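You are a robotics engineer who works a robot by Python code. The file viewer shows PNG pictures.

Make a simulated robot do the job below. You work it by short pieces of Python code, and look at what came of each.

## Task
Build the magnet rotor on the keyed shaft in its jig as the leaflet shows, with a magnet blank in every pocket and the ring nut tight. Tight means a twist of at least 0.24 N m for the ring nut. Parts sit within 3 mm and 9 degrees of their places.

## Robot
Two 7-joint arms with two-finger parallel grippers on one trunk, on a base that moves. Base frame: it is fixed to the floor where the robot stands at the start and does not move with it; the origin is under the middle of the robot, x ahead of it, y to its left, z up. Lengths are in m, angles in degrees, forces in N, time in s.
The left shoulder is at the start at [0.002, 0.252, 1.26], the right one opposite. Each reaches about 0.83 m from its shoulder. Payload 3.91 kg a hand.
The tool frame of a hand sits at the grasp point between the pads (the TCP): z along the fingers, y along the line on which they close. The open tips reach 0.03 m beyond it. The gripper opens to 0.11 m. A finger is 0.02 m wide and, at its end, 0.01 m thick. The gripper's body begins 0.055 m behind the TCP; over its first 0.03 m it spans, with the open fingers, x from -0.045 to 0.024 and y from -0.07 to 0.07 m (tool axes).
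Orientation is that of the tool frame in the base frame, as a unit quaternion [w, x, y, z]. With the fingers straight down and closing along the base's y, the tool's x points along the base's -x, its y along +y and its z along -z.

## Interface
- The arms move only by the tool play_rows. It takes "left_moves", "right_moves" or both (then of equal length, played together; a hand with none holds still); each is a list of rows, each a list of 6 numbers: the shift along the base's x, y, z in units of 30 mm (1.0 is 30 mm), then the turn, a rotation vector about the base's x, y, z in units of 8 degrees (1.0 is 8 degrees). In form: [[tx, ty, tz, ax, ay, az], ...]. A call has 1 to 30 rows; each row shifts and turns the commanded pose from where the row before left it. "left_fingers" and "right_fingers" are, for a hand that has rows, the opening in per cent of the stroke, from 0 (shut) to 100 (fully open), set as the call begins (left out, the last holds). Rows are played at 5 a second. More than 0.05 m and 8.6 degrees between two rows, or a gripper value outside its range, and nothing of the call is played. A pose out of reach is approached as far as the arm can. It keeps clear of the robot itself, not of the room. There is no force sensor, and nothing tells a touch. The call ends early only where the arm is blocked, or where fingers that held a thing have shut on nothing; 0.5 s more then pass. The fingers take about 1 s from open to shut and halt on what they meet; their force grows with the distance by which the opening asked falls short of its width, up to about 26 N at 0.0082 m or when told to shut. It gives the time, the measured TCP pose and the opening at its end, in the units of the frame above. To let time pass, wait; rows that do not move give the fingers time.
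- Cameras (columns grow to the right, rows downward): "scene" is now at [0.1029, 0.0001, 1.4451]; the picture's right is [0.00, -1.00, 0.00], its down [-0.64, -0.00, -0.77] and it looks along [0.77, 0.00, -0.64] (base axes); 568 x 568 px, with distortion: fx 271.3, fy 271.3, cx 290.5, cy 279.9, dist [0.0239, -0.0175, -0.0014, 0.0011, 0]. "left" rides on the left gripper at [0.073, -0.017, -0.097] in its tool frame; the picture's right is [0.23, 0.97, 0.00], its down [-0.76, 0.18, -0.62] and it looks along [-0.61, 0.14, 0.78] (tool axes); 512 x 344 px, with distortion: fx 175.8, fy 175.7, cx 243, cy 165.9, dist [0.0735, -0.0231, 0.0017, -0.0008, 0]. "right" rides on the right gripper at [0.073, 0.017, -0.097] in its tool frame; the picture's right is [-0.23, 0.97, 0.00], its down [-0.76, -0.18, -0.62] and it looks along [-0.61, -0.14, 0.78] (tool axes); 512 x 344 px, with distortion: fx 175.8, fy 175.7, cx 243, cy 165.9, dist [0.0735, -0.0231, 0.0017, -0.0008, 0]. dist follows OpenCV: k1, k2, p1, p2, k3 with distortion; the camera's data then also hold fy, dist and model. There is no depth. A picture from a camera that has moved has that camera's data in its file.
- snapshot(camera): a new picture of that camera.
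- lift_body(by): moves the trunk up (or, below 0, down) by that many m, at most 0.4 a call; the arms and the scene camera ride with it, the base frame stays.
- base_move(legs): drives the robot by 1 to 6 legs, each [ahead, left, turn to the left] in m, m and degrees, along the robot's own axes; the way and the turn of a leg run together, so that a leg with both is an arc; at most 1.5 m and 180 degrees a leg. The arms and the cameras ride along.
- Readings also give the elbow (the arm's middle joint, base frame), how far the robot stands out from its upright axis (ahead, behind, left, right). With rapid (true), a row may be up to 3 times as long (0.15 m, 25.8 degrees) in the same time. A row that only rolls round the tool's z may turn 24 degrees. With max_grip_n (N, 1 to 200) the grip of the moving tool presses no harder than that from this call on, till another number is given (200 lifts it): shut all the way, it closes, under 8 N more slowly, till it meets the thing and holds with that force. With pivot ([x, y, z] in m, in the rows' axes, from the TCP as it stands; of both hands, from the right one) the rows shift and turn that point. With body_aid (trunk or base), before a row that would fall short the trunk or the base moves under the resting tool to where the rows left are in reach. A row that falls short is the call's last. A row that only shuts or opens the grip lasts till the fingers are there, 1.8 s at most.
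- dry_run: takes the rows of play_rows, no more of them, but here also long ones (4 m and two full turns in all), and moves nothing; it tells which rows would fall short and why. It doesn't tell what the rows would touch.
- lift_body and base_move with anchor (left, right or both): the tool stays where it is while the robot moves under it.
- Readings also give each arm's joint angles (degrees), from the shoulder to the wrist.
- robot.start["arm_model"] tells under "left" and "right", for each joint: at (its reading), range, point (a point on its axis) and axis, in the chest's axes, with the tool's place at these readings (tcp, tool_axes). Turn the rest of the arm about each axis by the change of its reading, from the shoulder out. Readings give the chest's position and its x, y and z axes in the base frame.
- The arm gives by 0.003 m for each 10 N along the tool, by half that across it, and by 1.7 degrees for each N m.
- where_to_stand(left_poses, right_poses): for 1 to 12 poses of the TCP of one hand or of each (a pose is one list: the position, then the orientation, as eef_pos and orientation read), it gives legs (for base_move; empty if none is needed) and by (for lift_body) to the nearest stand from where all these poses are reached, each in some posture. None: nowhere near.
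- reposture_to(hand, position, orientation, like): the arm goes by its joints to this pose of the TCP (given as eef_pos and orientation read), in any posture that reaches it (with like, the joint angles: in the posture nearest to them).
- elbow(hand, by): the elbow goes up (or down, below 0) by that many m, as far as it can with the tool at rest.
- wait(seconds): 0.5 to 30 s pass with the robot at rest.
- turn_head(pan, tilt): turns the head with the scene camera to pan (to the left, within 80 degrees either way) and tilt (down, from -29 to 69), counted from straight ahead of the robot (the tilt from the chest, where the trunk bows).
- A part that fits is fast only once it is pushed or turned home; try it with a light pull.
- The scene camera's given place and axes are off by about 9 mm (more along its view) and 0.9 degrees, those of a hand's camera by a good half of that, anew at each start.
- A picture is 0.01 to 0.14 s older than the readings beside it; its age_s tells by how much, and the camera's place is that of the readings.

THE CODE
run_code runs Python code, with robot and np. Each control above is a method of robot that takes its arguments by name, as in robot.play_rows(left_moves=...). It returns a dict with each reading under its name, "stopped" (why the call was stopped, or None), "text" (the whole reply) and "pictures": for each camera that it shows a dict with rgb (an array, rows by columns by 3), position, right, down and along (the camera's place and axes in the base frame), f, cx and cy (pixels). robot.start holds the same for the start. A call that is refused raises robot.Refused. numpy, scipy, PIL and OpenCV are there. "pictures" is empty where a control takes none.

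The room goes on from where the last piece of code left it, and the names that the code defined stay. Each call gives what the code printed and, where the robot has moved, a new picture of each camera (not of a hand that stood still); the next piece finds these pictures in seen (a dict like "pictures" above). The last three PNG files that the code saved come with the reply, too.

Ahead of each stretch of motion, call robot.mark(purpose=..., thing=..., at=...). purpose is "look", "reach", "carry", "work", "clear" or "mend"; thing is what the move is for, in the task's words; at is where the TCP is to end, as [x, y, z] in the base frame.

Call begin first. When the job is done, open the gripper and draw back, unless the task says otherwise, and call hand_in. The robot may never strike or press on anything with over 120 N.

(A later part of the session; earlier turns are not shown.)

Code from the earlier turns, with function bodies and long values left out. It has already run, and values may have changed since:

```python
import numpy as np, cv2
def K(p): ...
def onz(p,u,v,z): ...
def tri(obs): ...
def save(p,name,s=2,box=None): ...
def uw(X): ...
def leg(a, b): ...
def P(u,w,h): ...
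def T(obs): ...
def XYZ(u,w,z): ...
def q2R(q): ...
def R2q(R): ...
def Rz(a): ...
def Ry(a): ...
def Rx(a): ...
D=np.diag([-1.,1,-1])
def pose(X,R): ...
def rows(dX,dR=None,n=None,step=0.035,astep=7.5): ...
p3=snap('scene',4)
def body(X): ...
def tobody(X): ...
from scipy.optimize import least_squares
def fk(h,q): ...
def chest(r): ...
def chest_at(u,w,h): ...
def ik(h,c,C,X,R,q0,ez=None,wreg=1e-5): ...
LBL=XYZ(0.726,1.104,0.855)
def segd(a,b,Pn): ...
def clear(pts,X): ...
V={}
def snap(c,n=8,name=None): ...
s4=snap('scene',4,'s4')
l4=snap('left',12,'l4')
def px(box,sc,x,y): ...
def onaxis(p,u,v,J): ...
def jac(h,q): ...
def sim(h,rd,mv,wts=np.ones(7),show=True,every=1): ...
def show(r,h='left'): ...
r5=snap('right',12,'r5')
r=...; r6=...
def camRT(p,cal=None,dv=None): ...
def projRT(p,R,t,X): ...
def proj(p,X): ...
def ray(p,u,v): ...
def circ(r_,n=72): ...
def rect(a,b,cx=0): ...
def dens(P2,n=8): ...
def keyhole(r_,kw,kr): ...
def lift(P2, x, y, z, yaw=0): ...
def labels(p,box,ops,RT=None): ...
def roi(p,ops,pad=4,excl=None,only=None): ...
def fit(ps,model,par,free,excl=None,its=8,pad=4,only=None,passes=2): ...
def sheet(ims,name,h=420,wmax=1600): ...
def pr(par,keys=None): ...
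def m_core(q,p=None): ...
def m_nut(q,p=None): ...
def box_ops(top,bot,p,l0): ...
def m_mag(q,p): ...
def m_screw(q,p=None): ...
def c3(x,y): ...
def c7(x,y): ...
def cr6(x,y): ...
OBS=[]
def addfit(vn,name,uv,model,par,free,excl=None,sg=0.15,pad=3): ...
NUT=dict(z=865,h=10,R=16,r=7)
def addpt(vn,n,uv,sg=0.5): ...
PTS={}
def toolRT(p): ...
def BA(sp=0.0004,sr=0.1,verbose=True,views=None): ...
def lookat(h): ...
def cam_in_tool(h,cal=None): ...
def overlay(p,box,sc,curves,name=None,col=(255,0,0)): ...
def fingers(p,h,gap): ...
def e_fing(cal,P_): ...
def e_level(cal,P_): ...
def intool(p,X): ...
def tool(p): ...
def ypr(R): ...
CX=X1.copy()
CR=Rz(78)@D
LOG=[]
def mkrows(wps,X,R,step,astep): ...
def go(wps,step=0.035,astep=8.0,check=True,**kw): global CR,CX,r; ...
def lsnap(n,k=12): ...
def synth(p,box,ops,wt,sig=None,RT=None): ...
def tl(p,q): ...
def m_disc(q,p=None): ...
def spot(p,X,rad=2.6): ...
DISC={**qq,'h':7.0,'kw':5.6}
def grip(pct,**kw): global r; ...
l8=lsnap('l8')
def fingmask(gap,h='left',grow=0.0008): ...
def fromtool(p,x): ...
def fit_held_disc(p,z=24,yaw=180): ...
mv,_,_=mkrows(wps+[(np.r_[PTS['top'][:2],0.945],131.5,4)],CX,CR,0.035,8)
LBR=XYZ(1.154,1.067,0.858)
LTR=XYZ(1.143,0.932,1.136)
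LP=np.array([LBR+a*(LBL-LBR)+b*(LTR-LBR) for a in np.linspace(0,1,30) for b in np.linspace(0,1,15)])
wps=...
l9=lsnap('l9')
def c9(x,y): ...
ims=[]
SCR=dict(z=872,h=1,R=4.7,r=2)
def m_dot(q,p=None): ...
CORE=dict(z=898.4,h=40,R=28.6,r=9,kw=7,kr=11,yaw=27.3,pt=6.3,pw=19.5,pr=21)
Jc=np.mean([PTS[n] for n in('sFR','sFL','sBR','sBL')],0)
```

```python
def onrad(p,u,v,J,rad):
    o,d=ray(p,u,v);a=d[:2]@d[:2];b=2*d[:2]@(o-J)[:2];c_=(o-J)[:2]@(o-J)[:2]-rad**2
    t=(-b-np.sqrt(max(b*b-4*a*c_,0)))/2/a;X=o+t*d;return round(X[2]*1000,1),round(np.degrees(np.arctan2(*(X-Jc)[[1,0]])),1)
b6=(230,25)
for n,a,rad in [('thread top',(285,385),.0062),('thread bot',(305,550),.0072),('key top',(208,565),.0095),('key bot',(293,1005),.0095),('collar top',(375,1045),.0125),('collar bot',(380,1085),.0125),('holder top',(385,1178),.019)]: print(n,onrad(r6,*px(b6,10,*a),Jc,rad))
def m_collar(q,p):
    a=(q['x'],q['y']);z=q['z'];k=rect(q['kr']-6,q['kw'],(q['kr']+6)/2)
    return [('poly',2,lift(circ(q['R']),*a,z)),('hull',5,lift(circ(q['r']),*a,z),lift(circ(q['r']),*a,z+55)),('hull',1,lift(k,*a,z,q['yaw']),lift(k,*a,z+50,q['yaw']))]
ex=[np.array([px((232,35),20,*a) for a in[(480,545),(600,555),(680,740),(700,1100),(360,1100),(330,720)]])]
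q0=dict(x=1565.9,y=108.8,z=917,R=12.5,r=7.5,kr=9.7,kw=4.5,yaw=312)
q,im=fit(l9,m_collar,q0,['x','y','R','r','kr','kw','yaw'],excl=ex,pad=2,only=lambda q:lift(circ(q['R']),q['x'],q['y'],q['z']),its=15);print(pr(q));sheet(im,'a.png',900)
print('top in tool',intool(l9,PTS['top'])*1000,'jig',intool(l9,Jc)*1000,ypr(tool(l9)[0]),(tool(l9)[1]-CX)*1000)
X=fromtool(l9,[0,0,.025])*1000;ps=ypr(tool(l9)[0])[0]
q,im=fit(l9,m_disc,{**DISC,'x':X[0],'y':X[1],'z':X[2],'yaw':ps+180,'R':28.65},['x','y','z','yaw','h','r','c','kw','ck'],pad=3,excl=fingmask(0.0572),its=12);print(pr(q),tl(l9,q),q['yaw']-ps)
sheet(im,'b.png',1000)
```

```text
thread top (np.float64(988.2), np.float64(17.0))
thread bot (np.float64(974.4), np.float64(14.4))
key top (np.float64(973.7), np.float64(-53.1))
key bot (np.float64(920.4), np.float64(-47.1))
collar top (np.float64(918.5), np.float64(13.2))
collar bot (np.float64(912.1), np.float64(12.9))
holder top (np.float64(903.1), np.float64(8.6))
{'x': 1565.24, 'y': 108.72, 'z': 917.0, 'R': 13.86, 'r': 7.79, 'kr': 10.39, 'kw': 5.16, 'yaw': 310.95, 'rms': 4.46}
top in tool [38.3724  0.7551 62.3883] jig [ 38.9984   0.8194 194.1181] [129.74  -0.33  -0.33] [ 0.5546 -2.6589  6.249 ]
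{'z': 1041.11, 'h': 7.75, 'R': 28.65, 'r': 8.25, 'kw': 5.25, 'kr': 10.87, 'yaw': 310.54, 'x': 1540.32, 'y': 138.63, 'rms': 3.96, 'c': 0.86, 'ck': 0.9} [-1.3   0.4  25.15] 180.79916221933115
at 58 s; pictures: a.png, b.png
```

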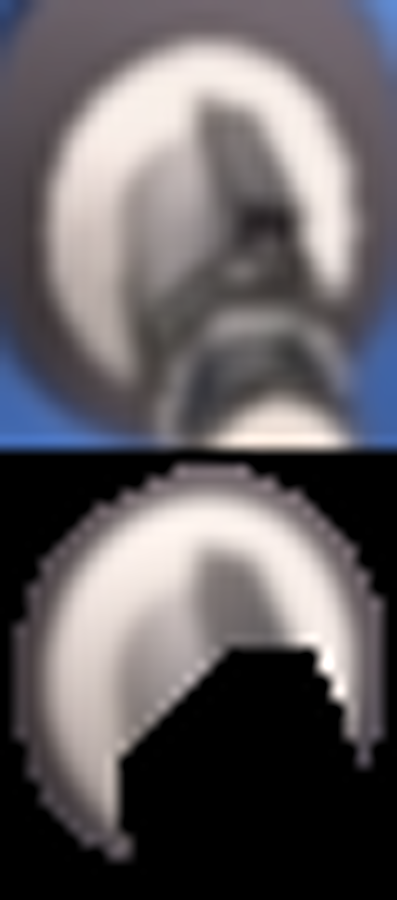

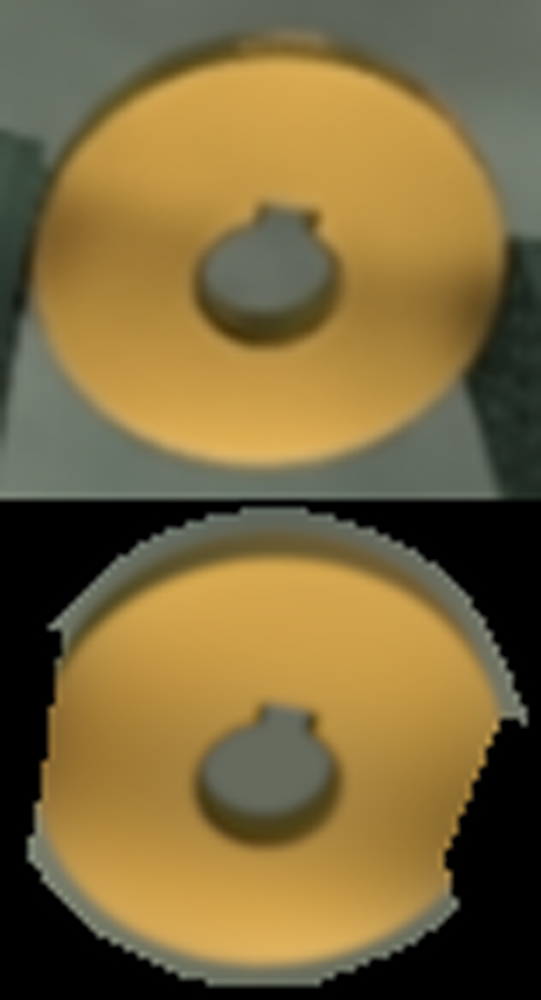

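```python
DISC={**DISC,'h':7.8,'R':28.65,'r':8.2,'kw':5.5}
SH=np.array([1.5654,0.1085]);HELD=np.array([-1.3,0.4,25.15])/1000
def want(p,pt_tool,X,R):
    # commanded pose that brings the tool point to X with true orientation R, by the offsets seen in view p
    Rt,t=tool(p);cx,cR=p['cmd'];R=R if np.ndim(R) else Rz(R)@D
    return (cx+(np.array(X)-R@pt_tool-t),R@Rt.T@cR)
def vis(p,X,masks,m=7):
    uv=proj(p,X)[0]
    if not(m<uv[0]<512-m and m<uv[1]<344-m): return False
    return all(cv2.pointPolygonTest(np.array(k,np.float32),(float(uv[0]),float(uv[1])),True)<-m for k in masks)
def locate(vn,masks=(),names=('sFR','sFL','sBR','sBL'),sp=0.001,sr=0.08):
    p=V[vn];ob=[]
    for n in names:
        if not vis(p,PTS[n],masks,5.5): continue
        X=PTS[n]*1000;q,im=fit(p,m_screw,dict(x=X[0],y=X[1],z=X[2],h=1,R=4.5,r=2.2),['x','y'],pad=1)
        uv=proj(p,np.array([q['x'],q['y'],q['z']])/1000)[0];ob.append((n,uv));addpt(vn,n,uv,0.12)
    P_=np.array([PTS[n] for n,_ in ob]);uv=np.array([u for _,u in ob]);sv=np.r_[[sp]*3,[np.radians(sr)]*3]
    o=least_squares(lambda d:np.r_[((projRT(p,*camRT(p,None,d),P_)-uv)/0.12).ravel(),d/sv],np.zeros(6),x_scale=1e-3);p['dv']=o.x
    Rt,t=tool(p);print('   located',vn,[n for n,_ in ob],'res',np.round(o.fun[:-6]*0.12,2),'dv',np.round(o.x[:3]*1000,2),'tcp',np.round(t*1000,2),ypr(Rt),'true-cmd',np.round((t-p['cmd'][0])*1000,2) if 'cmd' in p else '')
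def discmask(h=8,c=HELD): return [cv2.convexHull(projRT(l4,*cam_in_tool('left'),np.r_[lift(circ(29),*(c*1000)),lift(circ(29),*(c*1000+[0,0,h]))]).astype(np.float32))[:,0]]
r=robot.elbow(hand='left',by=0.11);show(r)
go([want(l9,HELD,[*SH,1.0036+0.008+0.005],131.0)+(3,)])
l10=lsnap('l10');r10=snap('right',12,'r10')
locate('l10',fingmask(0.0572)+discmask());print(fromtool(l10,HELD)*1000)
save(l10,'a.png',6,(130,0,370,200));save(r10,'b.png',6,(170,0,350,200))
mv,_,_=mkrows([(CX-[0,0,0.09],CR,6)],CX,CR,0.03,8);sim('left',r,mv);
```

```text
59.6 None left [1.2546 0.907  1.0645] ypr [129.59  -0.2   -0.41] gap 0.0572 [127.8, 36.0, -131.2, 111.2, 107.2, -62.0, 109.7] elbow [0.986 0.834 1.388] [-0.515, -0.001]
60.5 None left [1.2514 0.9465 1.0368] ypr [131.07   0.1   -0.05] gap 0.0572 [120.7, 35.4, -125.3, 115.8, 99.7, -63.3, 121.2] elbow [1.    0.825 1.357] [-0.515, -0.001]
   meas-cmd mm [-0.6 -3.7  1.3]
   snap-cmd l10 [-0.5 -3.8  0.7] [131.26  -0.01   0.02]
   located l10 ['sFR', 'sFL', 'sBR'] res [ 0.   -0.05  0.03  0.02 -0.04  0.04] dv [-0.14  0.07 -1.33] tcp [1566.29  106.34 1037.28] [131.24   0.     0.01] true-cmd [ 0.29 -4.1   1.78]
[1565.1339  107.0466 1012.1333]
0 [ 119.   35. -126.  115.   98.  -62.  122.] [1.252 0.948 1.021] [1.004 0.829 1.352] [0.114 0.066 0.107]
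1 [ 117.   34. -127.  115.   96.  -60.  123.] [1.252 0.948 1.006] [1.009 0.828 1.344] [0.11  0.055 0.107]
2 [ 116.   34. -128.  114.   94.  -59.  123.] [1.252 0.948 0.991] [1.014 0.828 1.336] [0.107 0.043 0.107]
3 [ 114.   33. -129.  114.   93.  -58.  124.] [1.252 0.948 0.976] [1.018 0.827 1.328] [0.103 0.032 0.107]
4 [ 112.   33. -129.  113.   91.  -57.  124.] [1.252 0.948 0.961] [1.023 0.827 1.32 ] [0.099 0.021 0.107]
5 [ 111.   32. -130.  112.   89.  -55.  125.] [1.252 0.948 0.946] [1.028 0.827 1.311] [0.094 0.011 0.107]
at 61 s; pictures: scene, left, a.png, b.png
```

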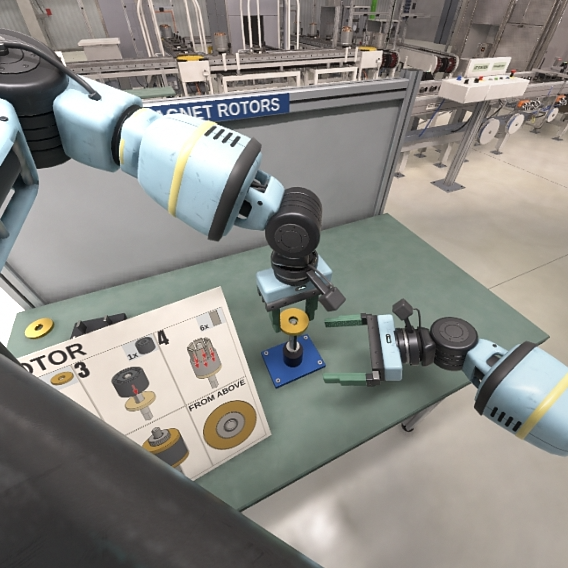

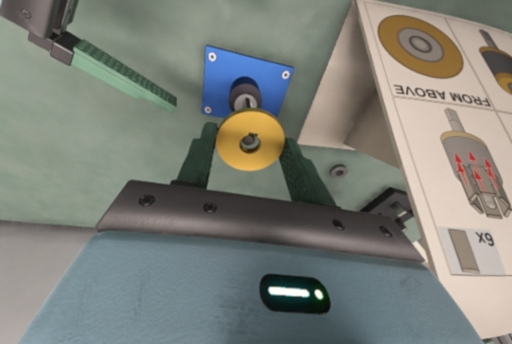

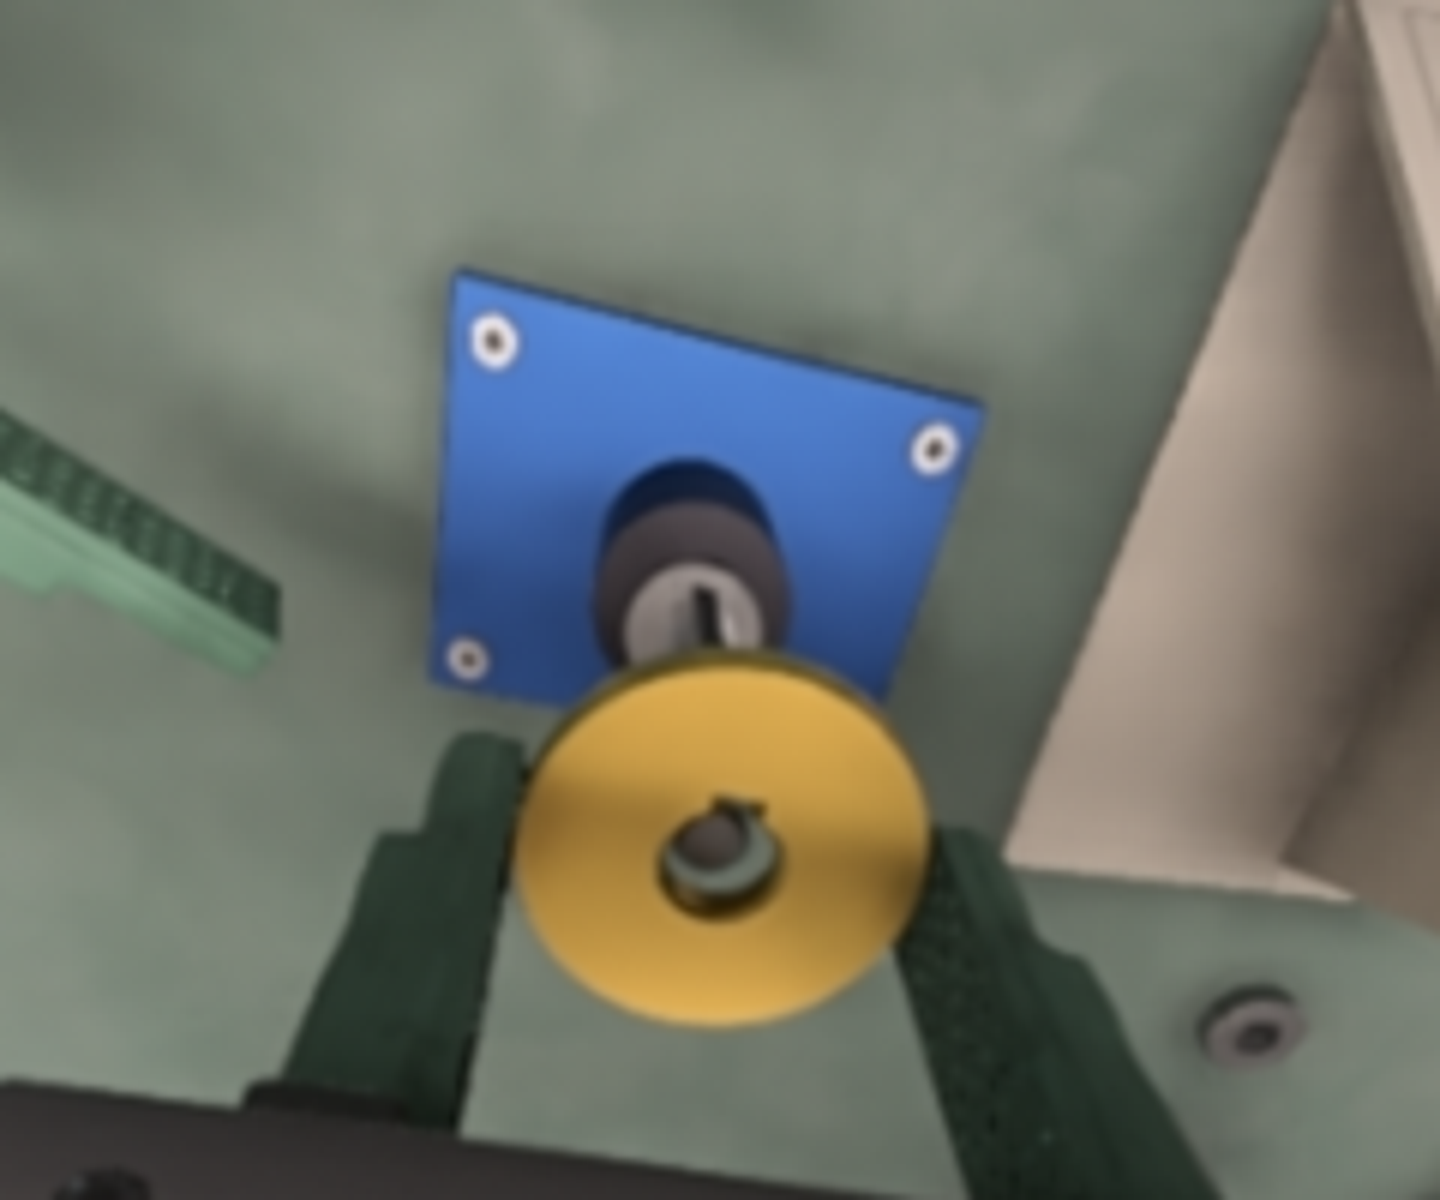

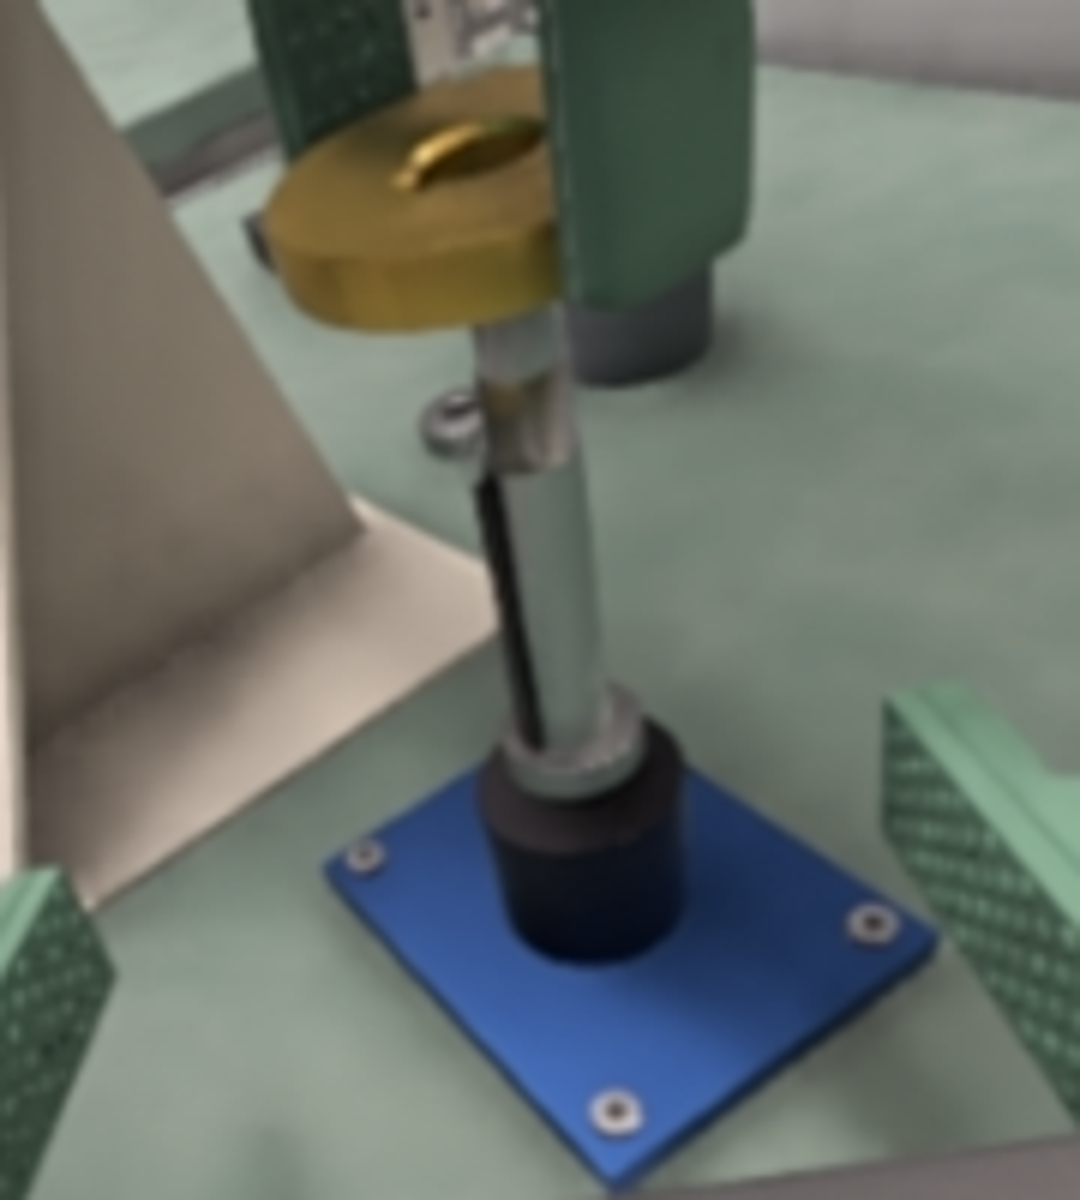

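```python
go([want(l10,HELD,[*SH,1.004],131.0)+(1,),want(l10,HELD,[*SH,0.986],131.0)+(3,)])
l11=lsnap('l11');r11=snap('right',12,'r11')
locate('l11',fingmask(0.0572)+discmask());print(fromtool(l11,HELD)*1000)
X=PTS['top']*1000;q,im=fit(l11,m_dot,dict(x=X[0],y=X[1],z=X[2],R=4.5),['x','y','R'],pad=1);print(pr(q))
save(l11,'a.png',12,(205,95,300,185));save(r11,'b.png',6,(170,0,350,200))
```

```text
61.7 None left [1.2554 0.9438 1.0099] ypr [131.07   0.26   0.01] gap 0.0572 [117.2, 34.5, -126.4, 114.1, 96.7, -61.2, 121.7] elbow [1.007 0.826 1.347] [-0.515, -0.001]
   meas-cmd mm [ 0.4 -0.6  0.5]
   snap-cmd l11 [-0.9 -1.5 -0.7] [131.23   0.16   0.09]
   located l11 ['sFR', 'sFL'] res [-0.07 -0.02  0.07  0.03] dv [-0.49  0.17 -1.92] tcp [1566.55  110.16 1010.2 ] [131.22   0.18   0.08] true-cmd [ 0.29 -1.73  0.83]
[1565.4181  110.7904  985.0487]
{'x': 1565.31, 'y': 109.06, 'z': 1003.64, 'R': 4.07, 'rms': 2.82}
at 62 s; pictures: scene, left, a.png, b.png
```

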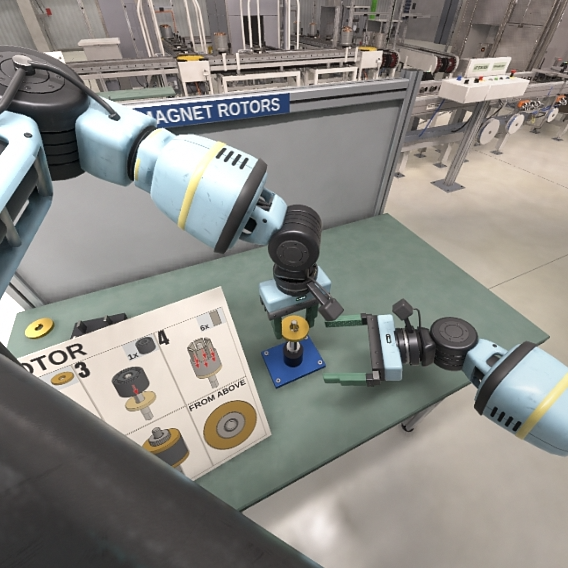

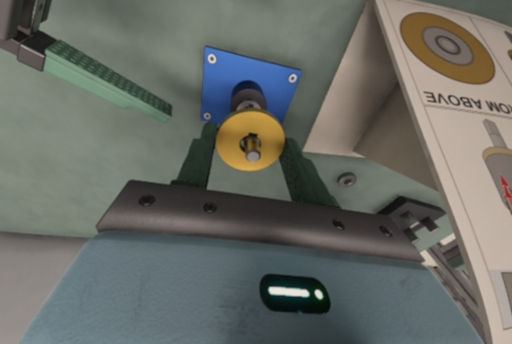

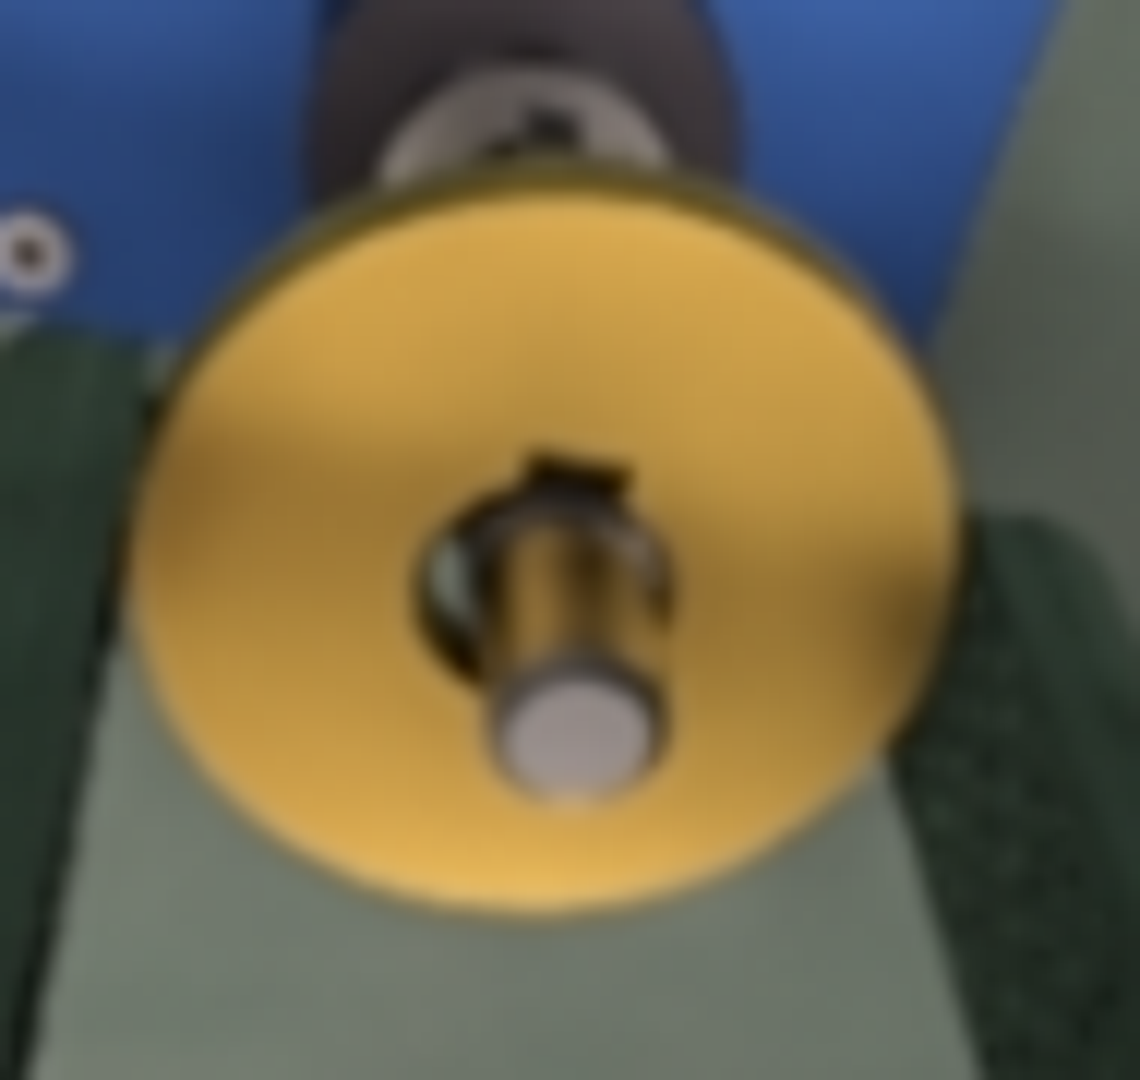

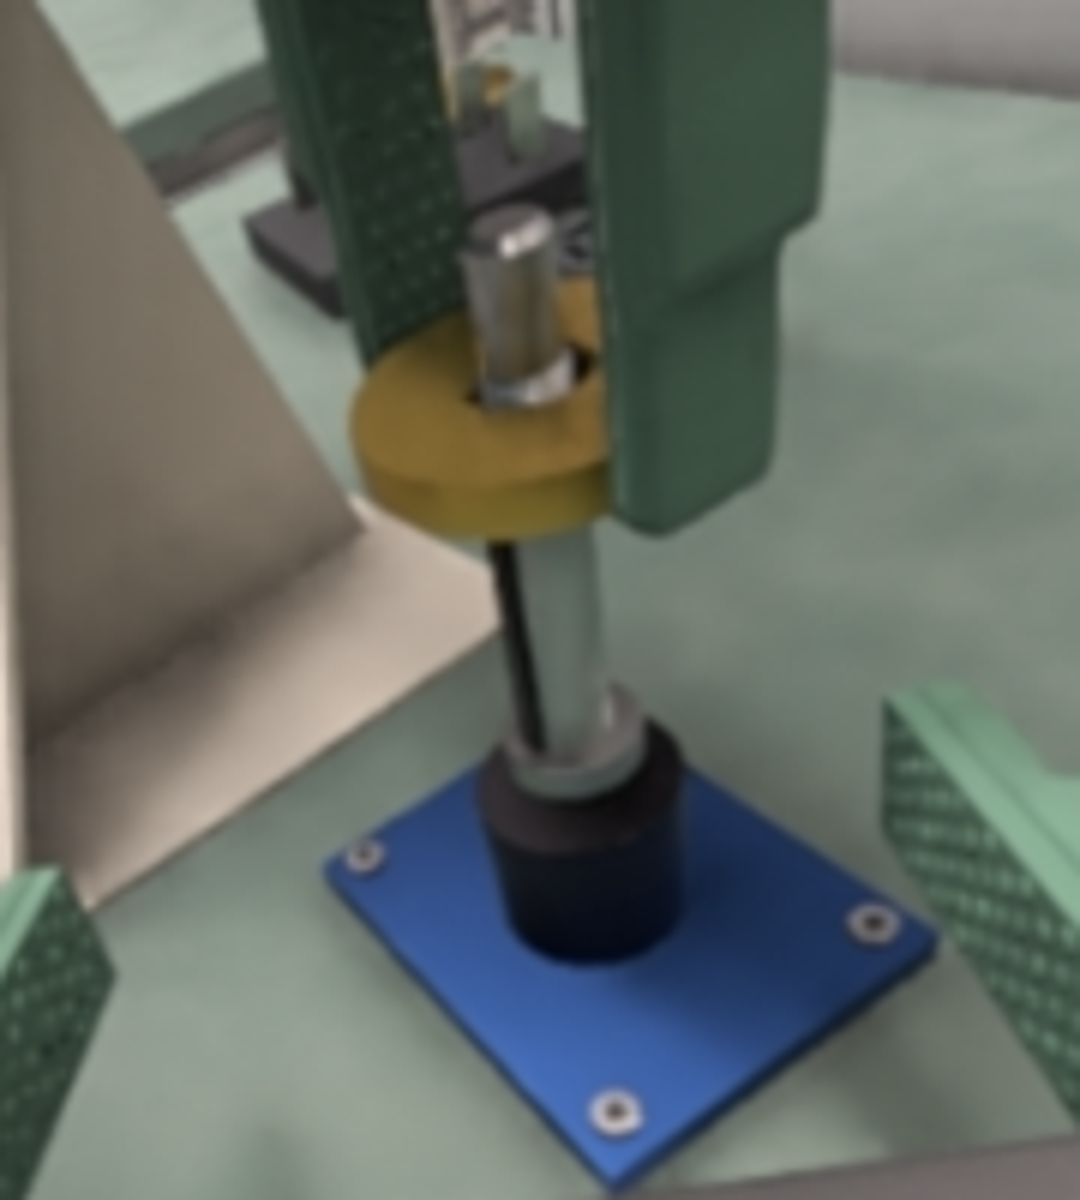

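```python
for n in('r9','r10','r11'): locate(n,names=('sFR','sFL','sBR'))
locate('l11',names=('sFR','sFL','sBR'));print(fromtool(l11,HELD)*1000)
r=robot.wait(seconds=0.8);show(r)
l12=lsnap('l12');r12=snap('right',12,'r12')
locate('l12',names=('sFR','sFL','sBR'));print(fromtool(l12,HELD)*1000);locate('r12',names=('sFR','sFL','sBR'))
X=PTS['top']*1000
for p in(l11,l12): q,im=fit(p,m_dot,dict(x=X[0],y=X[1],z=X[2],R=4.5),['x','y','R'],pad=1);print(pr(q),tl(p,q))
for x in LOG: print(x[2]['chest position'],x[2]['chest axes'][0],x[2]['robot x, y, heading'])
```

```text
located r9 ['sFR', 'sFL', 'sBR'] res [-0.01 -0.   -0.    0.    0.01  0.  ] dv [ 0.06  0.23 -0.15] tcp [1661.64  108.12  964.79] [12.15 74.71  1.06] true-cmd 
   located r10 ['sFR', 'sFL', 'sBR'] res [ 0.06  0.04  0.03  0.04 -0.06 -0.07] dv [1.4  0.33 0.55] tcp [1662.16  107.88  965.33] [12.25 74.74  1.23] true-cmd 
   located r11 ['sFR', 'sFL', 'sBR'] res [-0.04 -0.47 -0.17 -0.24  0.18  0.71] dv [0.04 0.6  0.05] tcp [1660.37  107.96  965.2 ] [10.96 74.79  0.05] true-cmd 
   located l11 ['sFR', 'sFL', 'sBR'] res [-0.05 -0.02  0.07  0.02 -0.03 -0.  ] dv [-0.5   0.16 -1.9 ] tcp [1566.55  110.19 1010.18] [131.22   0.18   0.08] true-cmd [ 0.29 -1.7   0.81]
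[1565.4211  110.8171  985.0284]
62.5 None left [1.2553 0.9441 1.01  ] ypr [131.07   0.26   0.01] gap 0.0572 [117.2, 34.5, -126.4, 114.1, 96.7, -61.2, 121.8] elbow [1.007 0.826 1.347] [-0.515, -0.001]
   snap-cmd l12 [-0.7 -1.8 -0.7] [131.19   0.16   0.06]
   located l12 ['sFR', 'sFL', 'sBR'] res [-0.05 -0.06  0.04  0.06 -0.    0.02] dv [-0.71  0.02 -1.84] tcp [1566.93  110.02 1010.13] [131.16   0.18   0.04] true-cmd [ 0.67 -1.86  0.77]
[1565.8125  110.6668  984.9803]
   located r12 ['sFR', 'sFL', 'sBR'] res [ 0.02 -0.53 -0.24 -0.21  0.18  0.74] dv [0.22 0.52 0.06] tcp [1660.4   108.1   965.29] [10.99 74.79  0.05] true-cmd 
{'x': 1565.35, 'y': 109.08, 'z': 1003.64, 'R': 4.08, 'rms': 2.86} [0.02 1.62 6.55]
{'x': 1565.41, 'y': 109.2, 'z': 1003.64, 'R': 4.36, 'rms': 2.67} [-0.4   1.68  6.5 ]
[1.6764, -0.3145, 1.2623] [0.1407, 0.9825, -0.1223] [1.6793, -0.2949, 82.3]
[1.6766, -0.3146, 1.2623] [0.1407, 0.9825, -0.1223] [1.6793, -0.2949, 82.3]
[1.678, -0.3147, 1.2634] [0.1408, 0.9832, -0.1163] [1.6793, -0.2949, 82.3]
[1.6785, -0.3155, 1.2621] [0.1407, 0.9828, -0.1197] [1.6793, -0.2949, 82.3]
[1.6782, -0.3153, 1.262] [0.1407, 0.9828, -0.12] [1.6793, -0.2949, 82.3]
at 62 s; pictures: scene
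```

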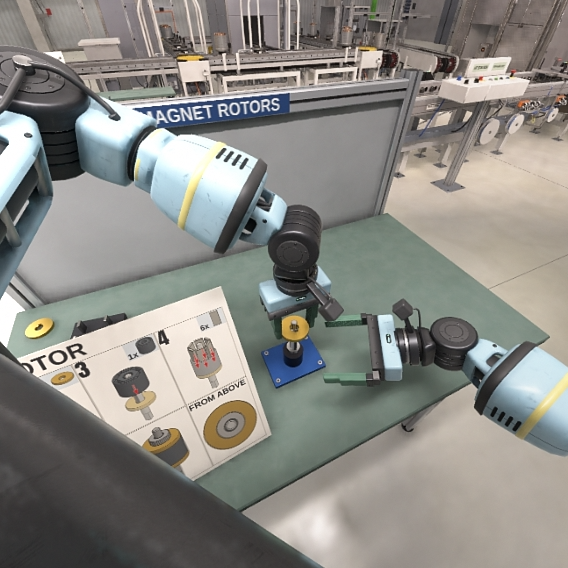

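```python
S3=('sFR','sFL','sBR')
def check_disc(n):
    p=lsnap(n,8);locate(n,names=S3);X=PTS['top']*1000
    q,im=fit(p,m_dot,dict(x=X[0],y=X[1],z=X[2],R=4.3),['x','y'],pad=1)
    print('   disc',np.round(fromtool(p,HELD)*1000,2),'top',pr(q),tl(p,q));return p
go([want(l12,HELD,[*SH,0.984],131.0)+(1,)])
l13=check_disc('l13');save(l13,'a.png',12,(205,95,300,185))
```

```text
62.9 None left [1.2531 0.9463 1.0075] ypr [131.07   0.26   0.01] gap 0.0572 [117.3, 34.6, -126.5, 114.6, 96.4, -61.1, 122.2] elbow [1.01  0.825 1.344] [-0.515, -0.001]
   meas-cmd mm [ 0.7 -1.7 -0.9]
   snap-cmd l13 [-1.2 -1.4  0.8] [131.25   0.12   0.05]
   located l13 ['sFR', 'sFL', 'sBR'] res [ 0.7   0.48 -0.14 -0.98 -0.72  0.52] dv [ 0.43 -0.59  0.22] tcp [1564.49  107.6  1008.69] [131.65   0.01  -0.11] true-cmd [-1.4  -2.04  0.31]
   disc [1563.37  108.34  983.54] top {'x': 1563.91, 'y': 108.7, 'z': 1003.64, 'R': 4.3, 'rms': 3.37} [-1.2  -0.28  5.06]
at 63 s; pictures: scene, a.png
```

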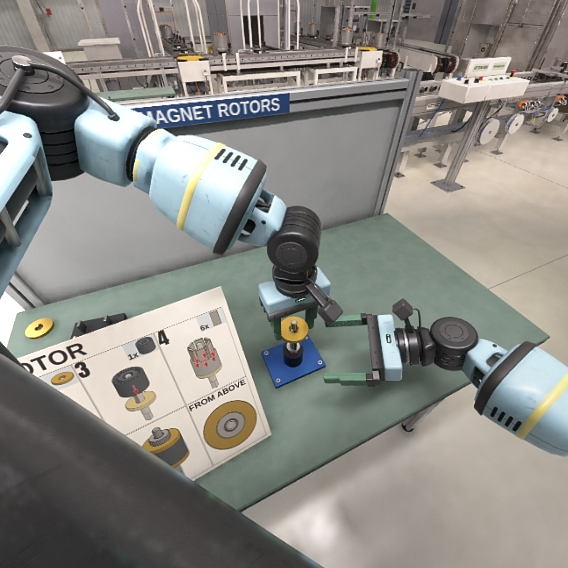

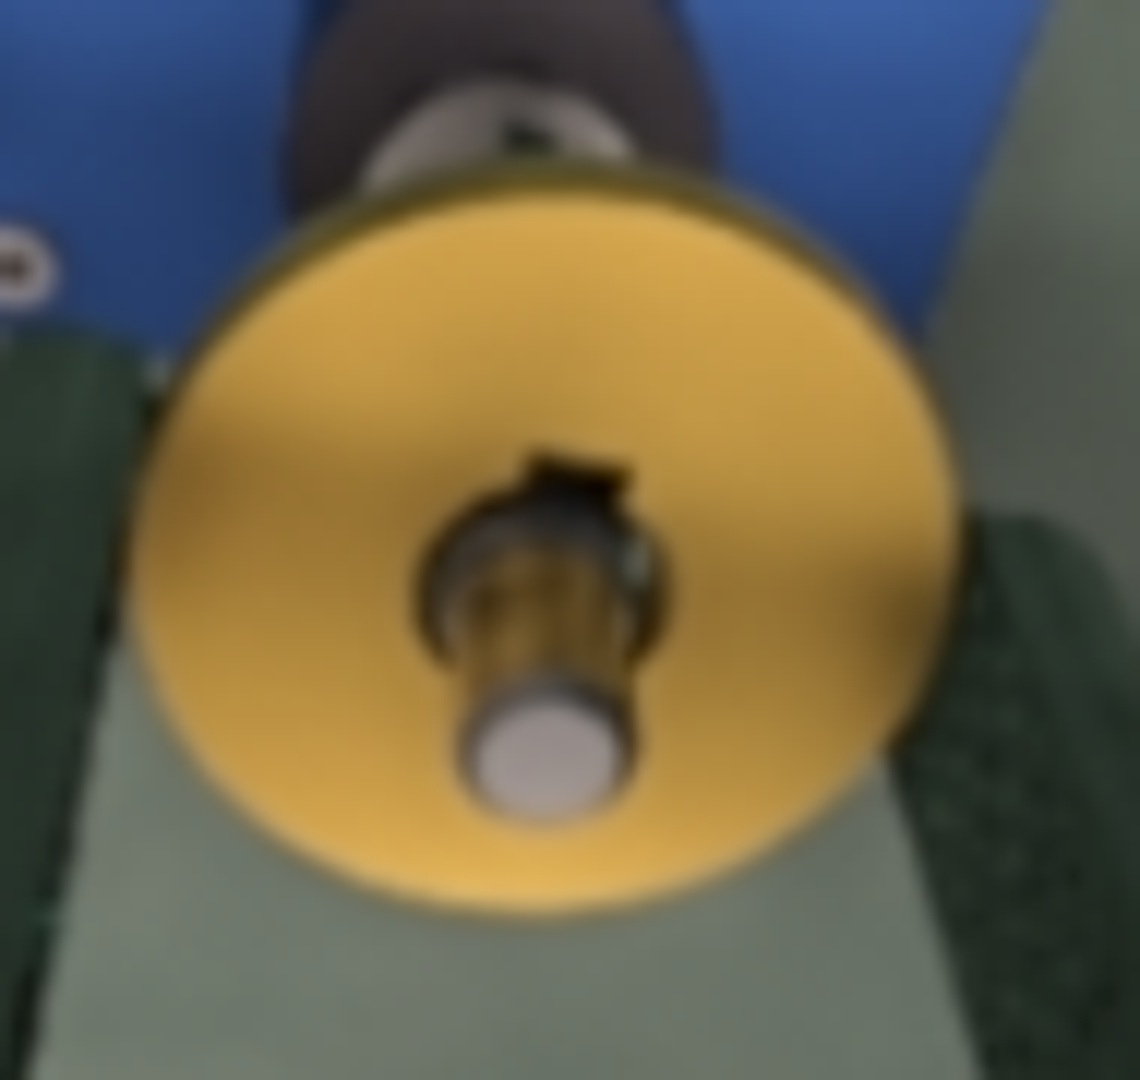

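```python
def findscrew(p,X,rad=3):
    uv=proj(p,X)[0];g=p['fl'][...,0].astype(np.float32)
    a=proj(p,X+lift(circ(3.4,16),0,0,0))-uv;b=proj(p,X+lift(circ(0.6,4),0,0,0))-uv;c_=proj(p,X+lift(circ(6.2,16),0,0,0))-uv
    from scipy.ndimage import map_coordinates as mc
    d=np.arange(-rad,rad+.01,0.1);G_=np.stack(np.meshgrid(d,d),-1).reshape(-1,2)+uv
    f=lambda o:mc(g,[(G_[:,None,1]+o[:,1]),(G_[:,None,0]+o[:,0])],order=3,mode='nearest').mean(1)
    sc=f(a)-0.6*f(b)-0.4*f(c_);i=sc.argmax();return G_[i],sc[i]
def locate(vn,masks=(),names=('sFR','sFL','sBR','sBL'),sp=0.0012,sr=0.08,extra=[]):
    p=V[vn];ob=[];p['dv']=np.zeros(6)
    for n in names:
        if not vis(p,PTS[n],masks,4): continue
        uv0,sc=findscrew(p,PTS[n])
        if sc<15: print('   weak',n,sc);continue
        X=onz(p,*uv0,PTS[n][2])*1000;q,im=fit(p,m_screw,dict(x=X[0],y=X[1],z=X[2],h=1,R=4.5,r=2.2),['x','y'],pad=1)
        uv=proj(p,np.array([q['x'],q['y'],q['z']])/1000)[0]
        uv=(uv+uv0)/2 if np.linalg.norm(uv-uv0)<0.4 else uv0
        ob.append((n,uv));addpt(vn,n,uv,0.12)
    P_=np.array([PTS[n] for n,_ in ob]+[e[0] for e in extra]);uv=np.array([u for _,u in ob]+[e[1] for e in extra]);sv=np.r_[[sp]*3,[np.radians(sr)]*3]
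    o=least_squares(lambda d:np.r_[((projRT(p,*camRT(p,None,d),P_)-uv)/0.12).ravel(),d/sv],np.zeros(6),x_scale=1e-3);p['dv']=o.x
    Rt,t=tool(p);print('   located',vn,[n for n,_ in ob],'res',np.round(np.abs(o.fun[:-6]*0.12).max(),2),'dv',np.round(o.x[:3]*1000,2),'tcp',np.round(t*1000,2),ypr(Rt),'true-cmd',np.round((t-p['cmd'][0])*1000,2) if 'cmd' in p else '')
for n in('l10','l11','l12','l13','r9','r10','r11','r12'): locate(n,names=S3)
q,im=fit(l13,m_dot,dict(x=1565.4,y=108.2,z=1003.64,R=4.3),['x','y'],pad=1);print(fromtool(l13,HELD)*1000,pr(q))
w_=want(l13,HELD,[*SH,0.9755],131.0);print((w_[0]-CX)*1000)
assert np.abs((w_[0]-CX)[:2]).max()<0.0012
robot.mark(purpose="carry",thing="first end disc",at=[1.5665,0.1084,0.952])
go([w_+(3,)])
l14=check_disc('l14');r14=snap('right',8,'r14');save(l14,'a.png',10,(205,95,300,185));save(r14,'b.png',6,(170,0,350,160))
```

```text
located l10 ['sFR', 'sFL', 'sBR'] res 0.04 dv [-0.11  0.1  -1.44] tcp [1566.31  106.28 1037.4 ] [131.25  -0.     0.01] true-cmd [ 0.3  -4.16  1.9 ]
   located l11 ['sFR', 'sFL', 'sBR'] res 0.05 dv [-0.5   0.19 -2.03] tcp [1566.59  110.15 1010.31] [131.22   0.17   0.08] true-cmd [ 0.33 -1.74  0.95]
   located l12 ['sFR', 'sFL', 'sBR'] res 0.06 dv [-0.75 -0.04 -1.76] tcp [1566.94  110.04 1010.05] [131.16   0.18   0.05] true-cmd [ 0.68 -1.85  0.68]
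   located l13 ['sFR', 'sFL', 'sBR'] res 0.03 dv [-0.59 -1.22 -1.31] tcp [1566.53  107.73 1009.38] [131.21   0.15   0.03] true-cmd [ 0.64 -1.91  1.  ]
   located r9 ['sFR', 'sFL', 'sBR'] res 0.02 dv [ 0.12  0.2  -0.06] tcp [1661.56  108.15  964.73] [12.12 74.71  1.03] true-cmd 
   located r10 ['sFR', 'sFL', 'sBR'] res 0.05 dv [1.48 0.31 0.72] tcp [1662.04  107.9   965.18] [12.21 74.74  1.19] true-cmd 
   located r11 ['sFR', 'sFL', 'sBR'] res 0.04 dv [ 0.12  1.83 -0.03] tcp [1661.48  108.11  964.47] [11.99 74.78  0.88] true-cmd 
   located r12 ['sFR', 'sFL', 'sBR'] res 0.04 dv [ 0.19  1.85 -0.15] tcp [1661.65  108.21  964.64] [12.02 74.78  0.91] true-cmd 
[1565.4002  108.3889  984.2296] {'x': 1565.55, 'y': 108.97, 'z': 1003.64, 'R': 4.3, 'rms': 3.41}
[ 0.0294  0.047  -8.7327]
64.1 None left [1.2533 0.946  0.9992] ypr [130.61  -0.35  -0.22] gap 0.0572 [113.5, 35.6, -123.8, 114.4, 93.1, -63.0, 122.8] elbow [1.009 0.821 1.326] [-0.515, -0.001]
   meas-cmd mm [ 0.6 -1.4 -0.5]
   snap-cmd l14 [-0.  -2.5  0. ] [130.62  -0.33  -0.09]
   located l14 ['sFR', 'sFL', 'sBR'] res 0.05 dv [-0.87  0.07 -0.35] tcp [1566.56  107.76 1000.02] [130.65  -0.34  -0.11] true-cmd [ 0.65 -1.93  0.37]
   disc [1565.35  108.63  974.88] top {'x': 1564.28, 'y': 108.63, 'z': 1003.64, 'R': 4.3, 'rms': 4.39} [-2.17  1.16 -3.6 ]
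at 64 s; pictures: scene, left, a.png, b.png
```

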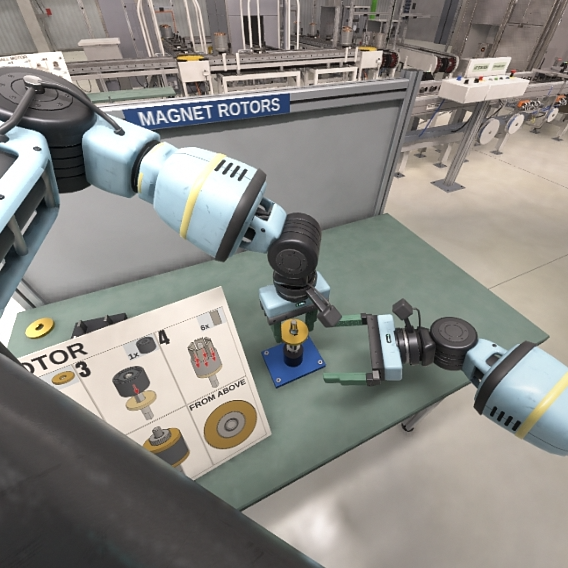

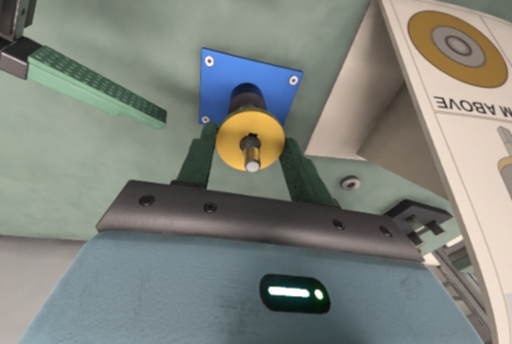

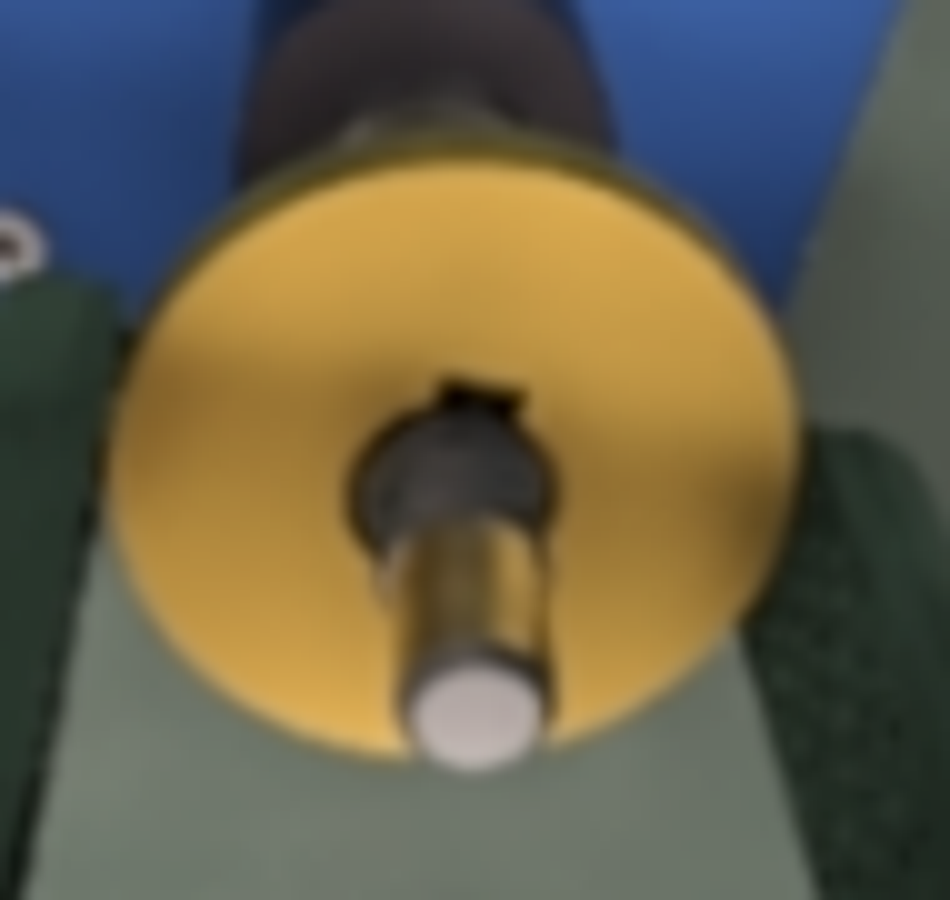

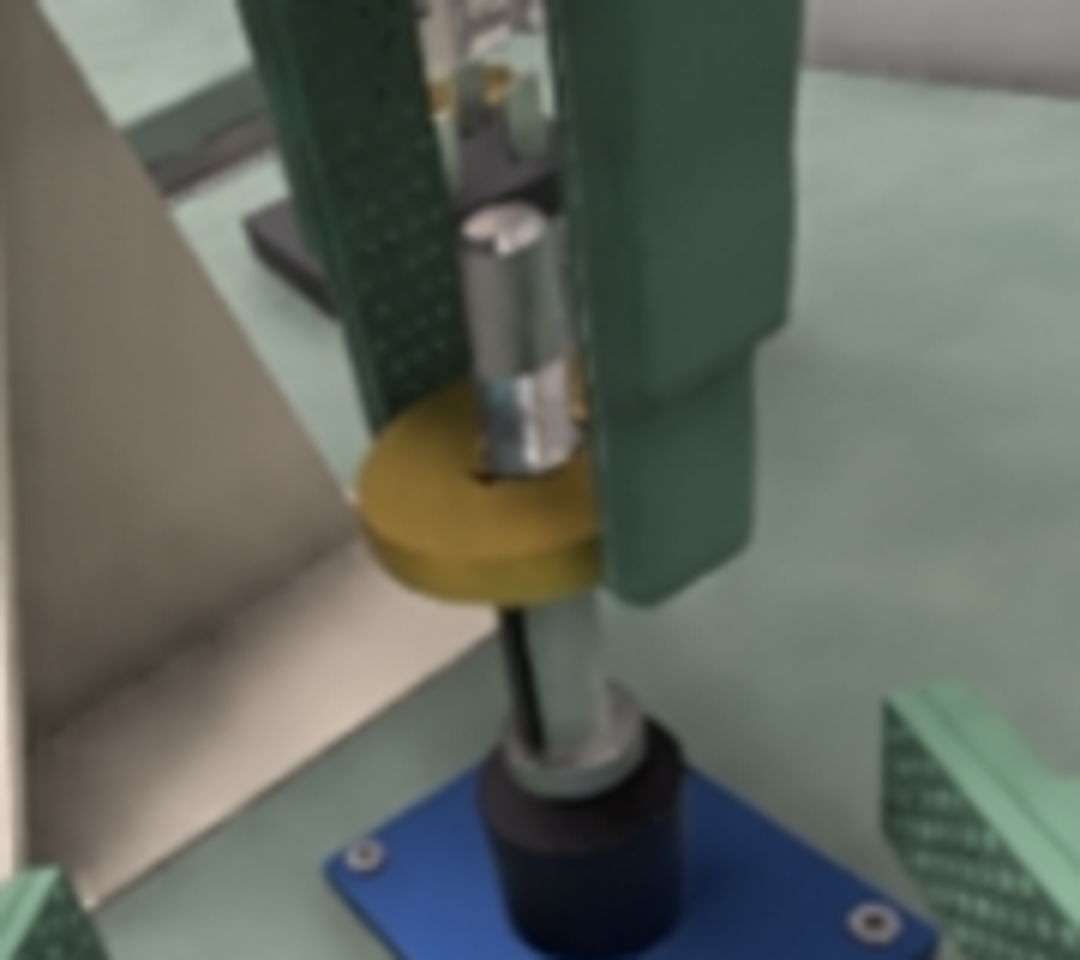

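```python
s14=snap('scene',3,'s14');c,C=chest(r);x,Rr,pts=fk('left',r['left_joint angles']);pts=c+pts@C.T
d=pts[4]-pts[5];d/=np.linalg.norm(d);e1=np.cross(d,[0,0,1]);e1/=np.linalg.norm(e1);e2=np.cross(d,e1)
cs=[proj(s14,pts[5]+d*t+circ(rr,36)@np.array([e1,e2])) for t,rr in[(0.07,0.047),(0.12,0.047),(0.17,0.035)]]
cs.append(proj(s14,[LBR,LTR,LTR+(LBL-LBR)*0.5]))
overlay(s14,(60,100,380,400),4,cs,'a.png')
def clear(pts,X):
    d=(pts[4]-pts[5]);d/=np.linalg.norm(d);v=LP-pts[5];t=v@d;rad=np.linalg.norm(v-t[:,None]*d,axis=1)
    cyl=np.hypot(np.maximum(np.maximum(0.062-t,t-0.3),0),np.maximum(rad-0.05,0)).min()
    return np.round([segd(pts[1],pts[3],LP)-0.06,min(cyl,segd(pts[4],pts[5],LP)-0.035,np.linalg.norm(v,axis=1).min()-0.055),segd(pts[5],X,LP)],3)
mv,_,_=mkrows([(CX-[0,0,0.047],CR,4)],CX,CR,0.03,8);sim('left',r,mv);
```

```text
0 [ 112.   35. -124.  114.   92.  -62.  123.] [1.252 0.947 0.986] [1.009 0.823 1.32 ] [0.099 0.045 0.108]
1 [ 111.   35. -125.  113.   90.  -61.  124.] [1.252 0.947 0.975] [1.013 0.823 1.314] [0.095 0.038 0.108]
2 [ 110.   34. -126.  113.   89.  -60.  124.] [1.252 0.947 0.963] [1.016 0.823 1.307] [0.092 0.031 0.108]
3 [ 108.   34. -126.  112.   88.  -59.  124.] [1.252 0.947 0.951] [1.019 0.823 1.301] [0.089 0.024 0.108]
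at 64 s; pictures: a.png
```

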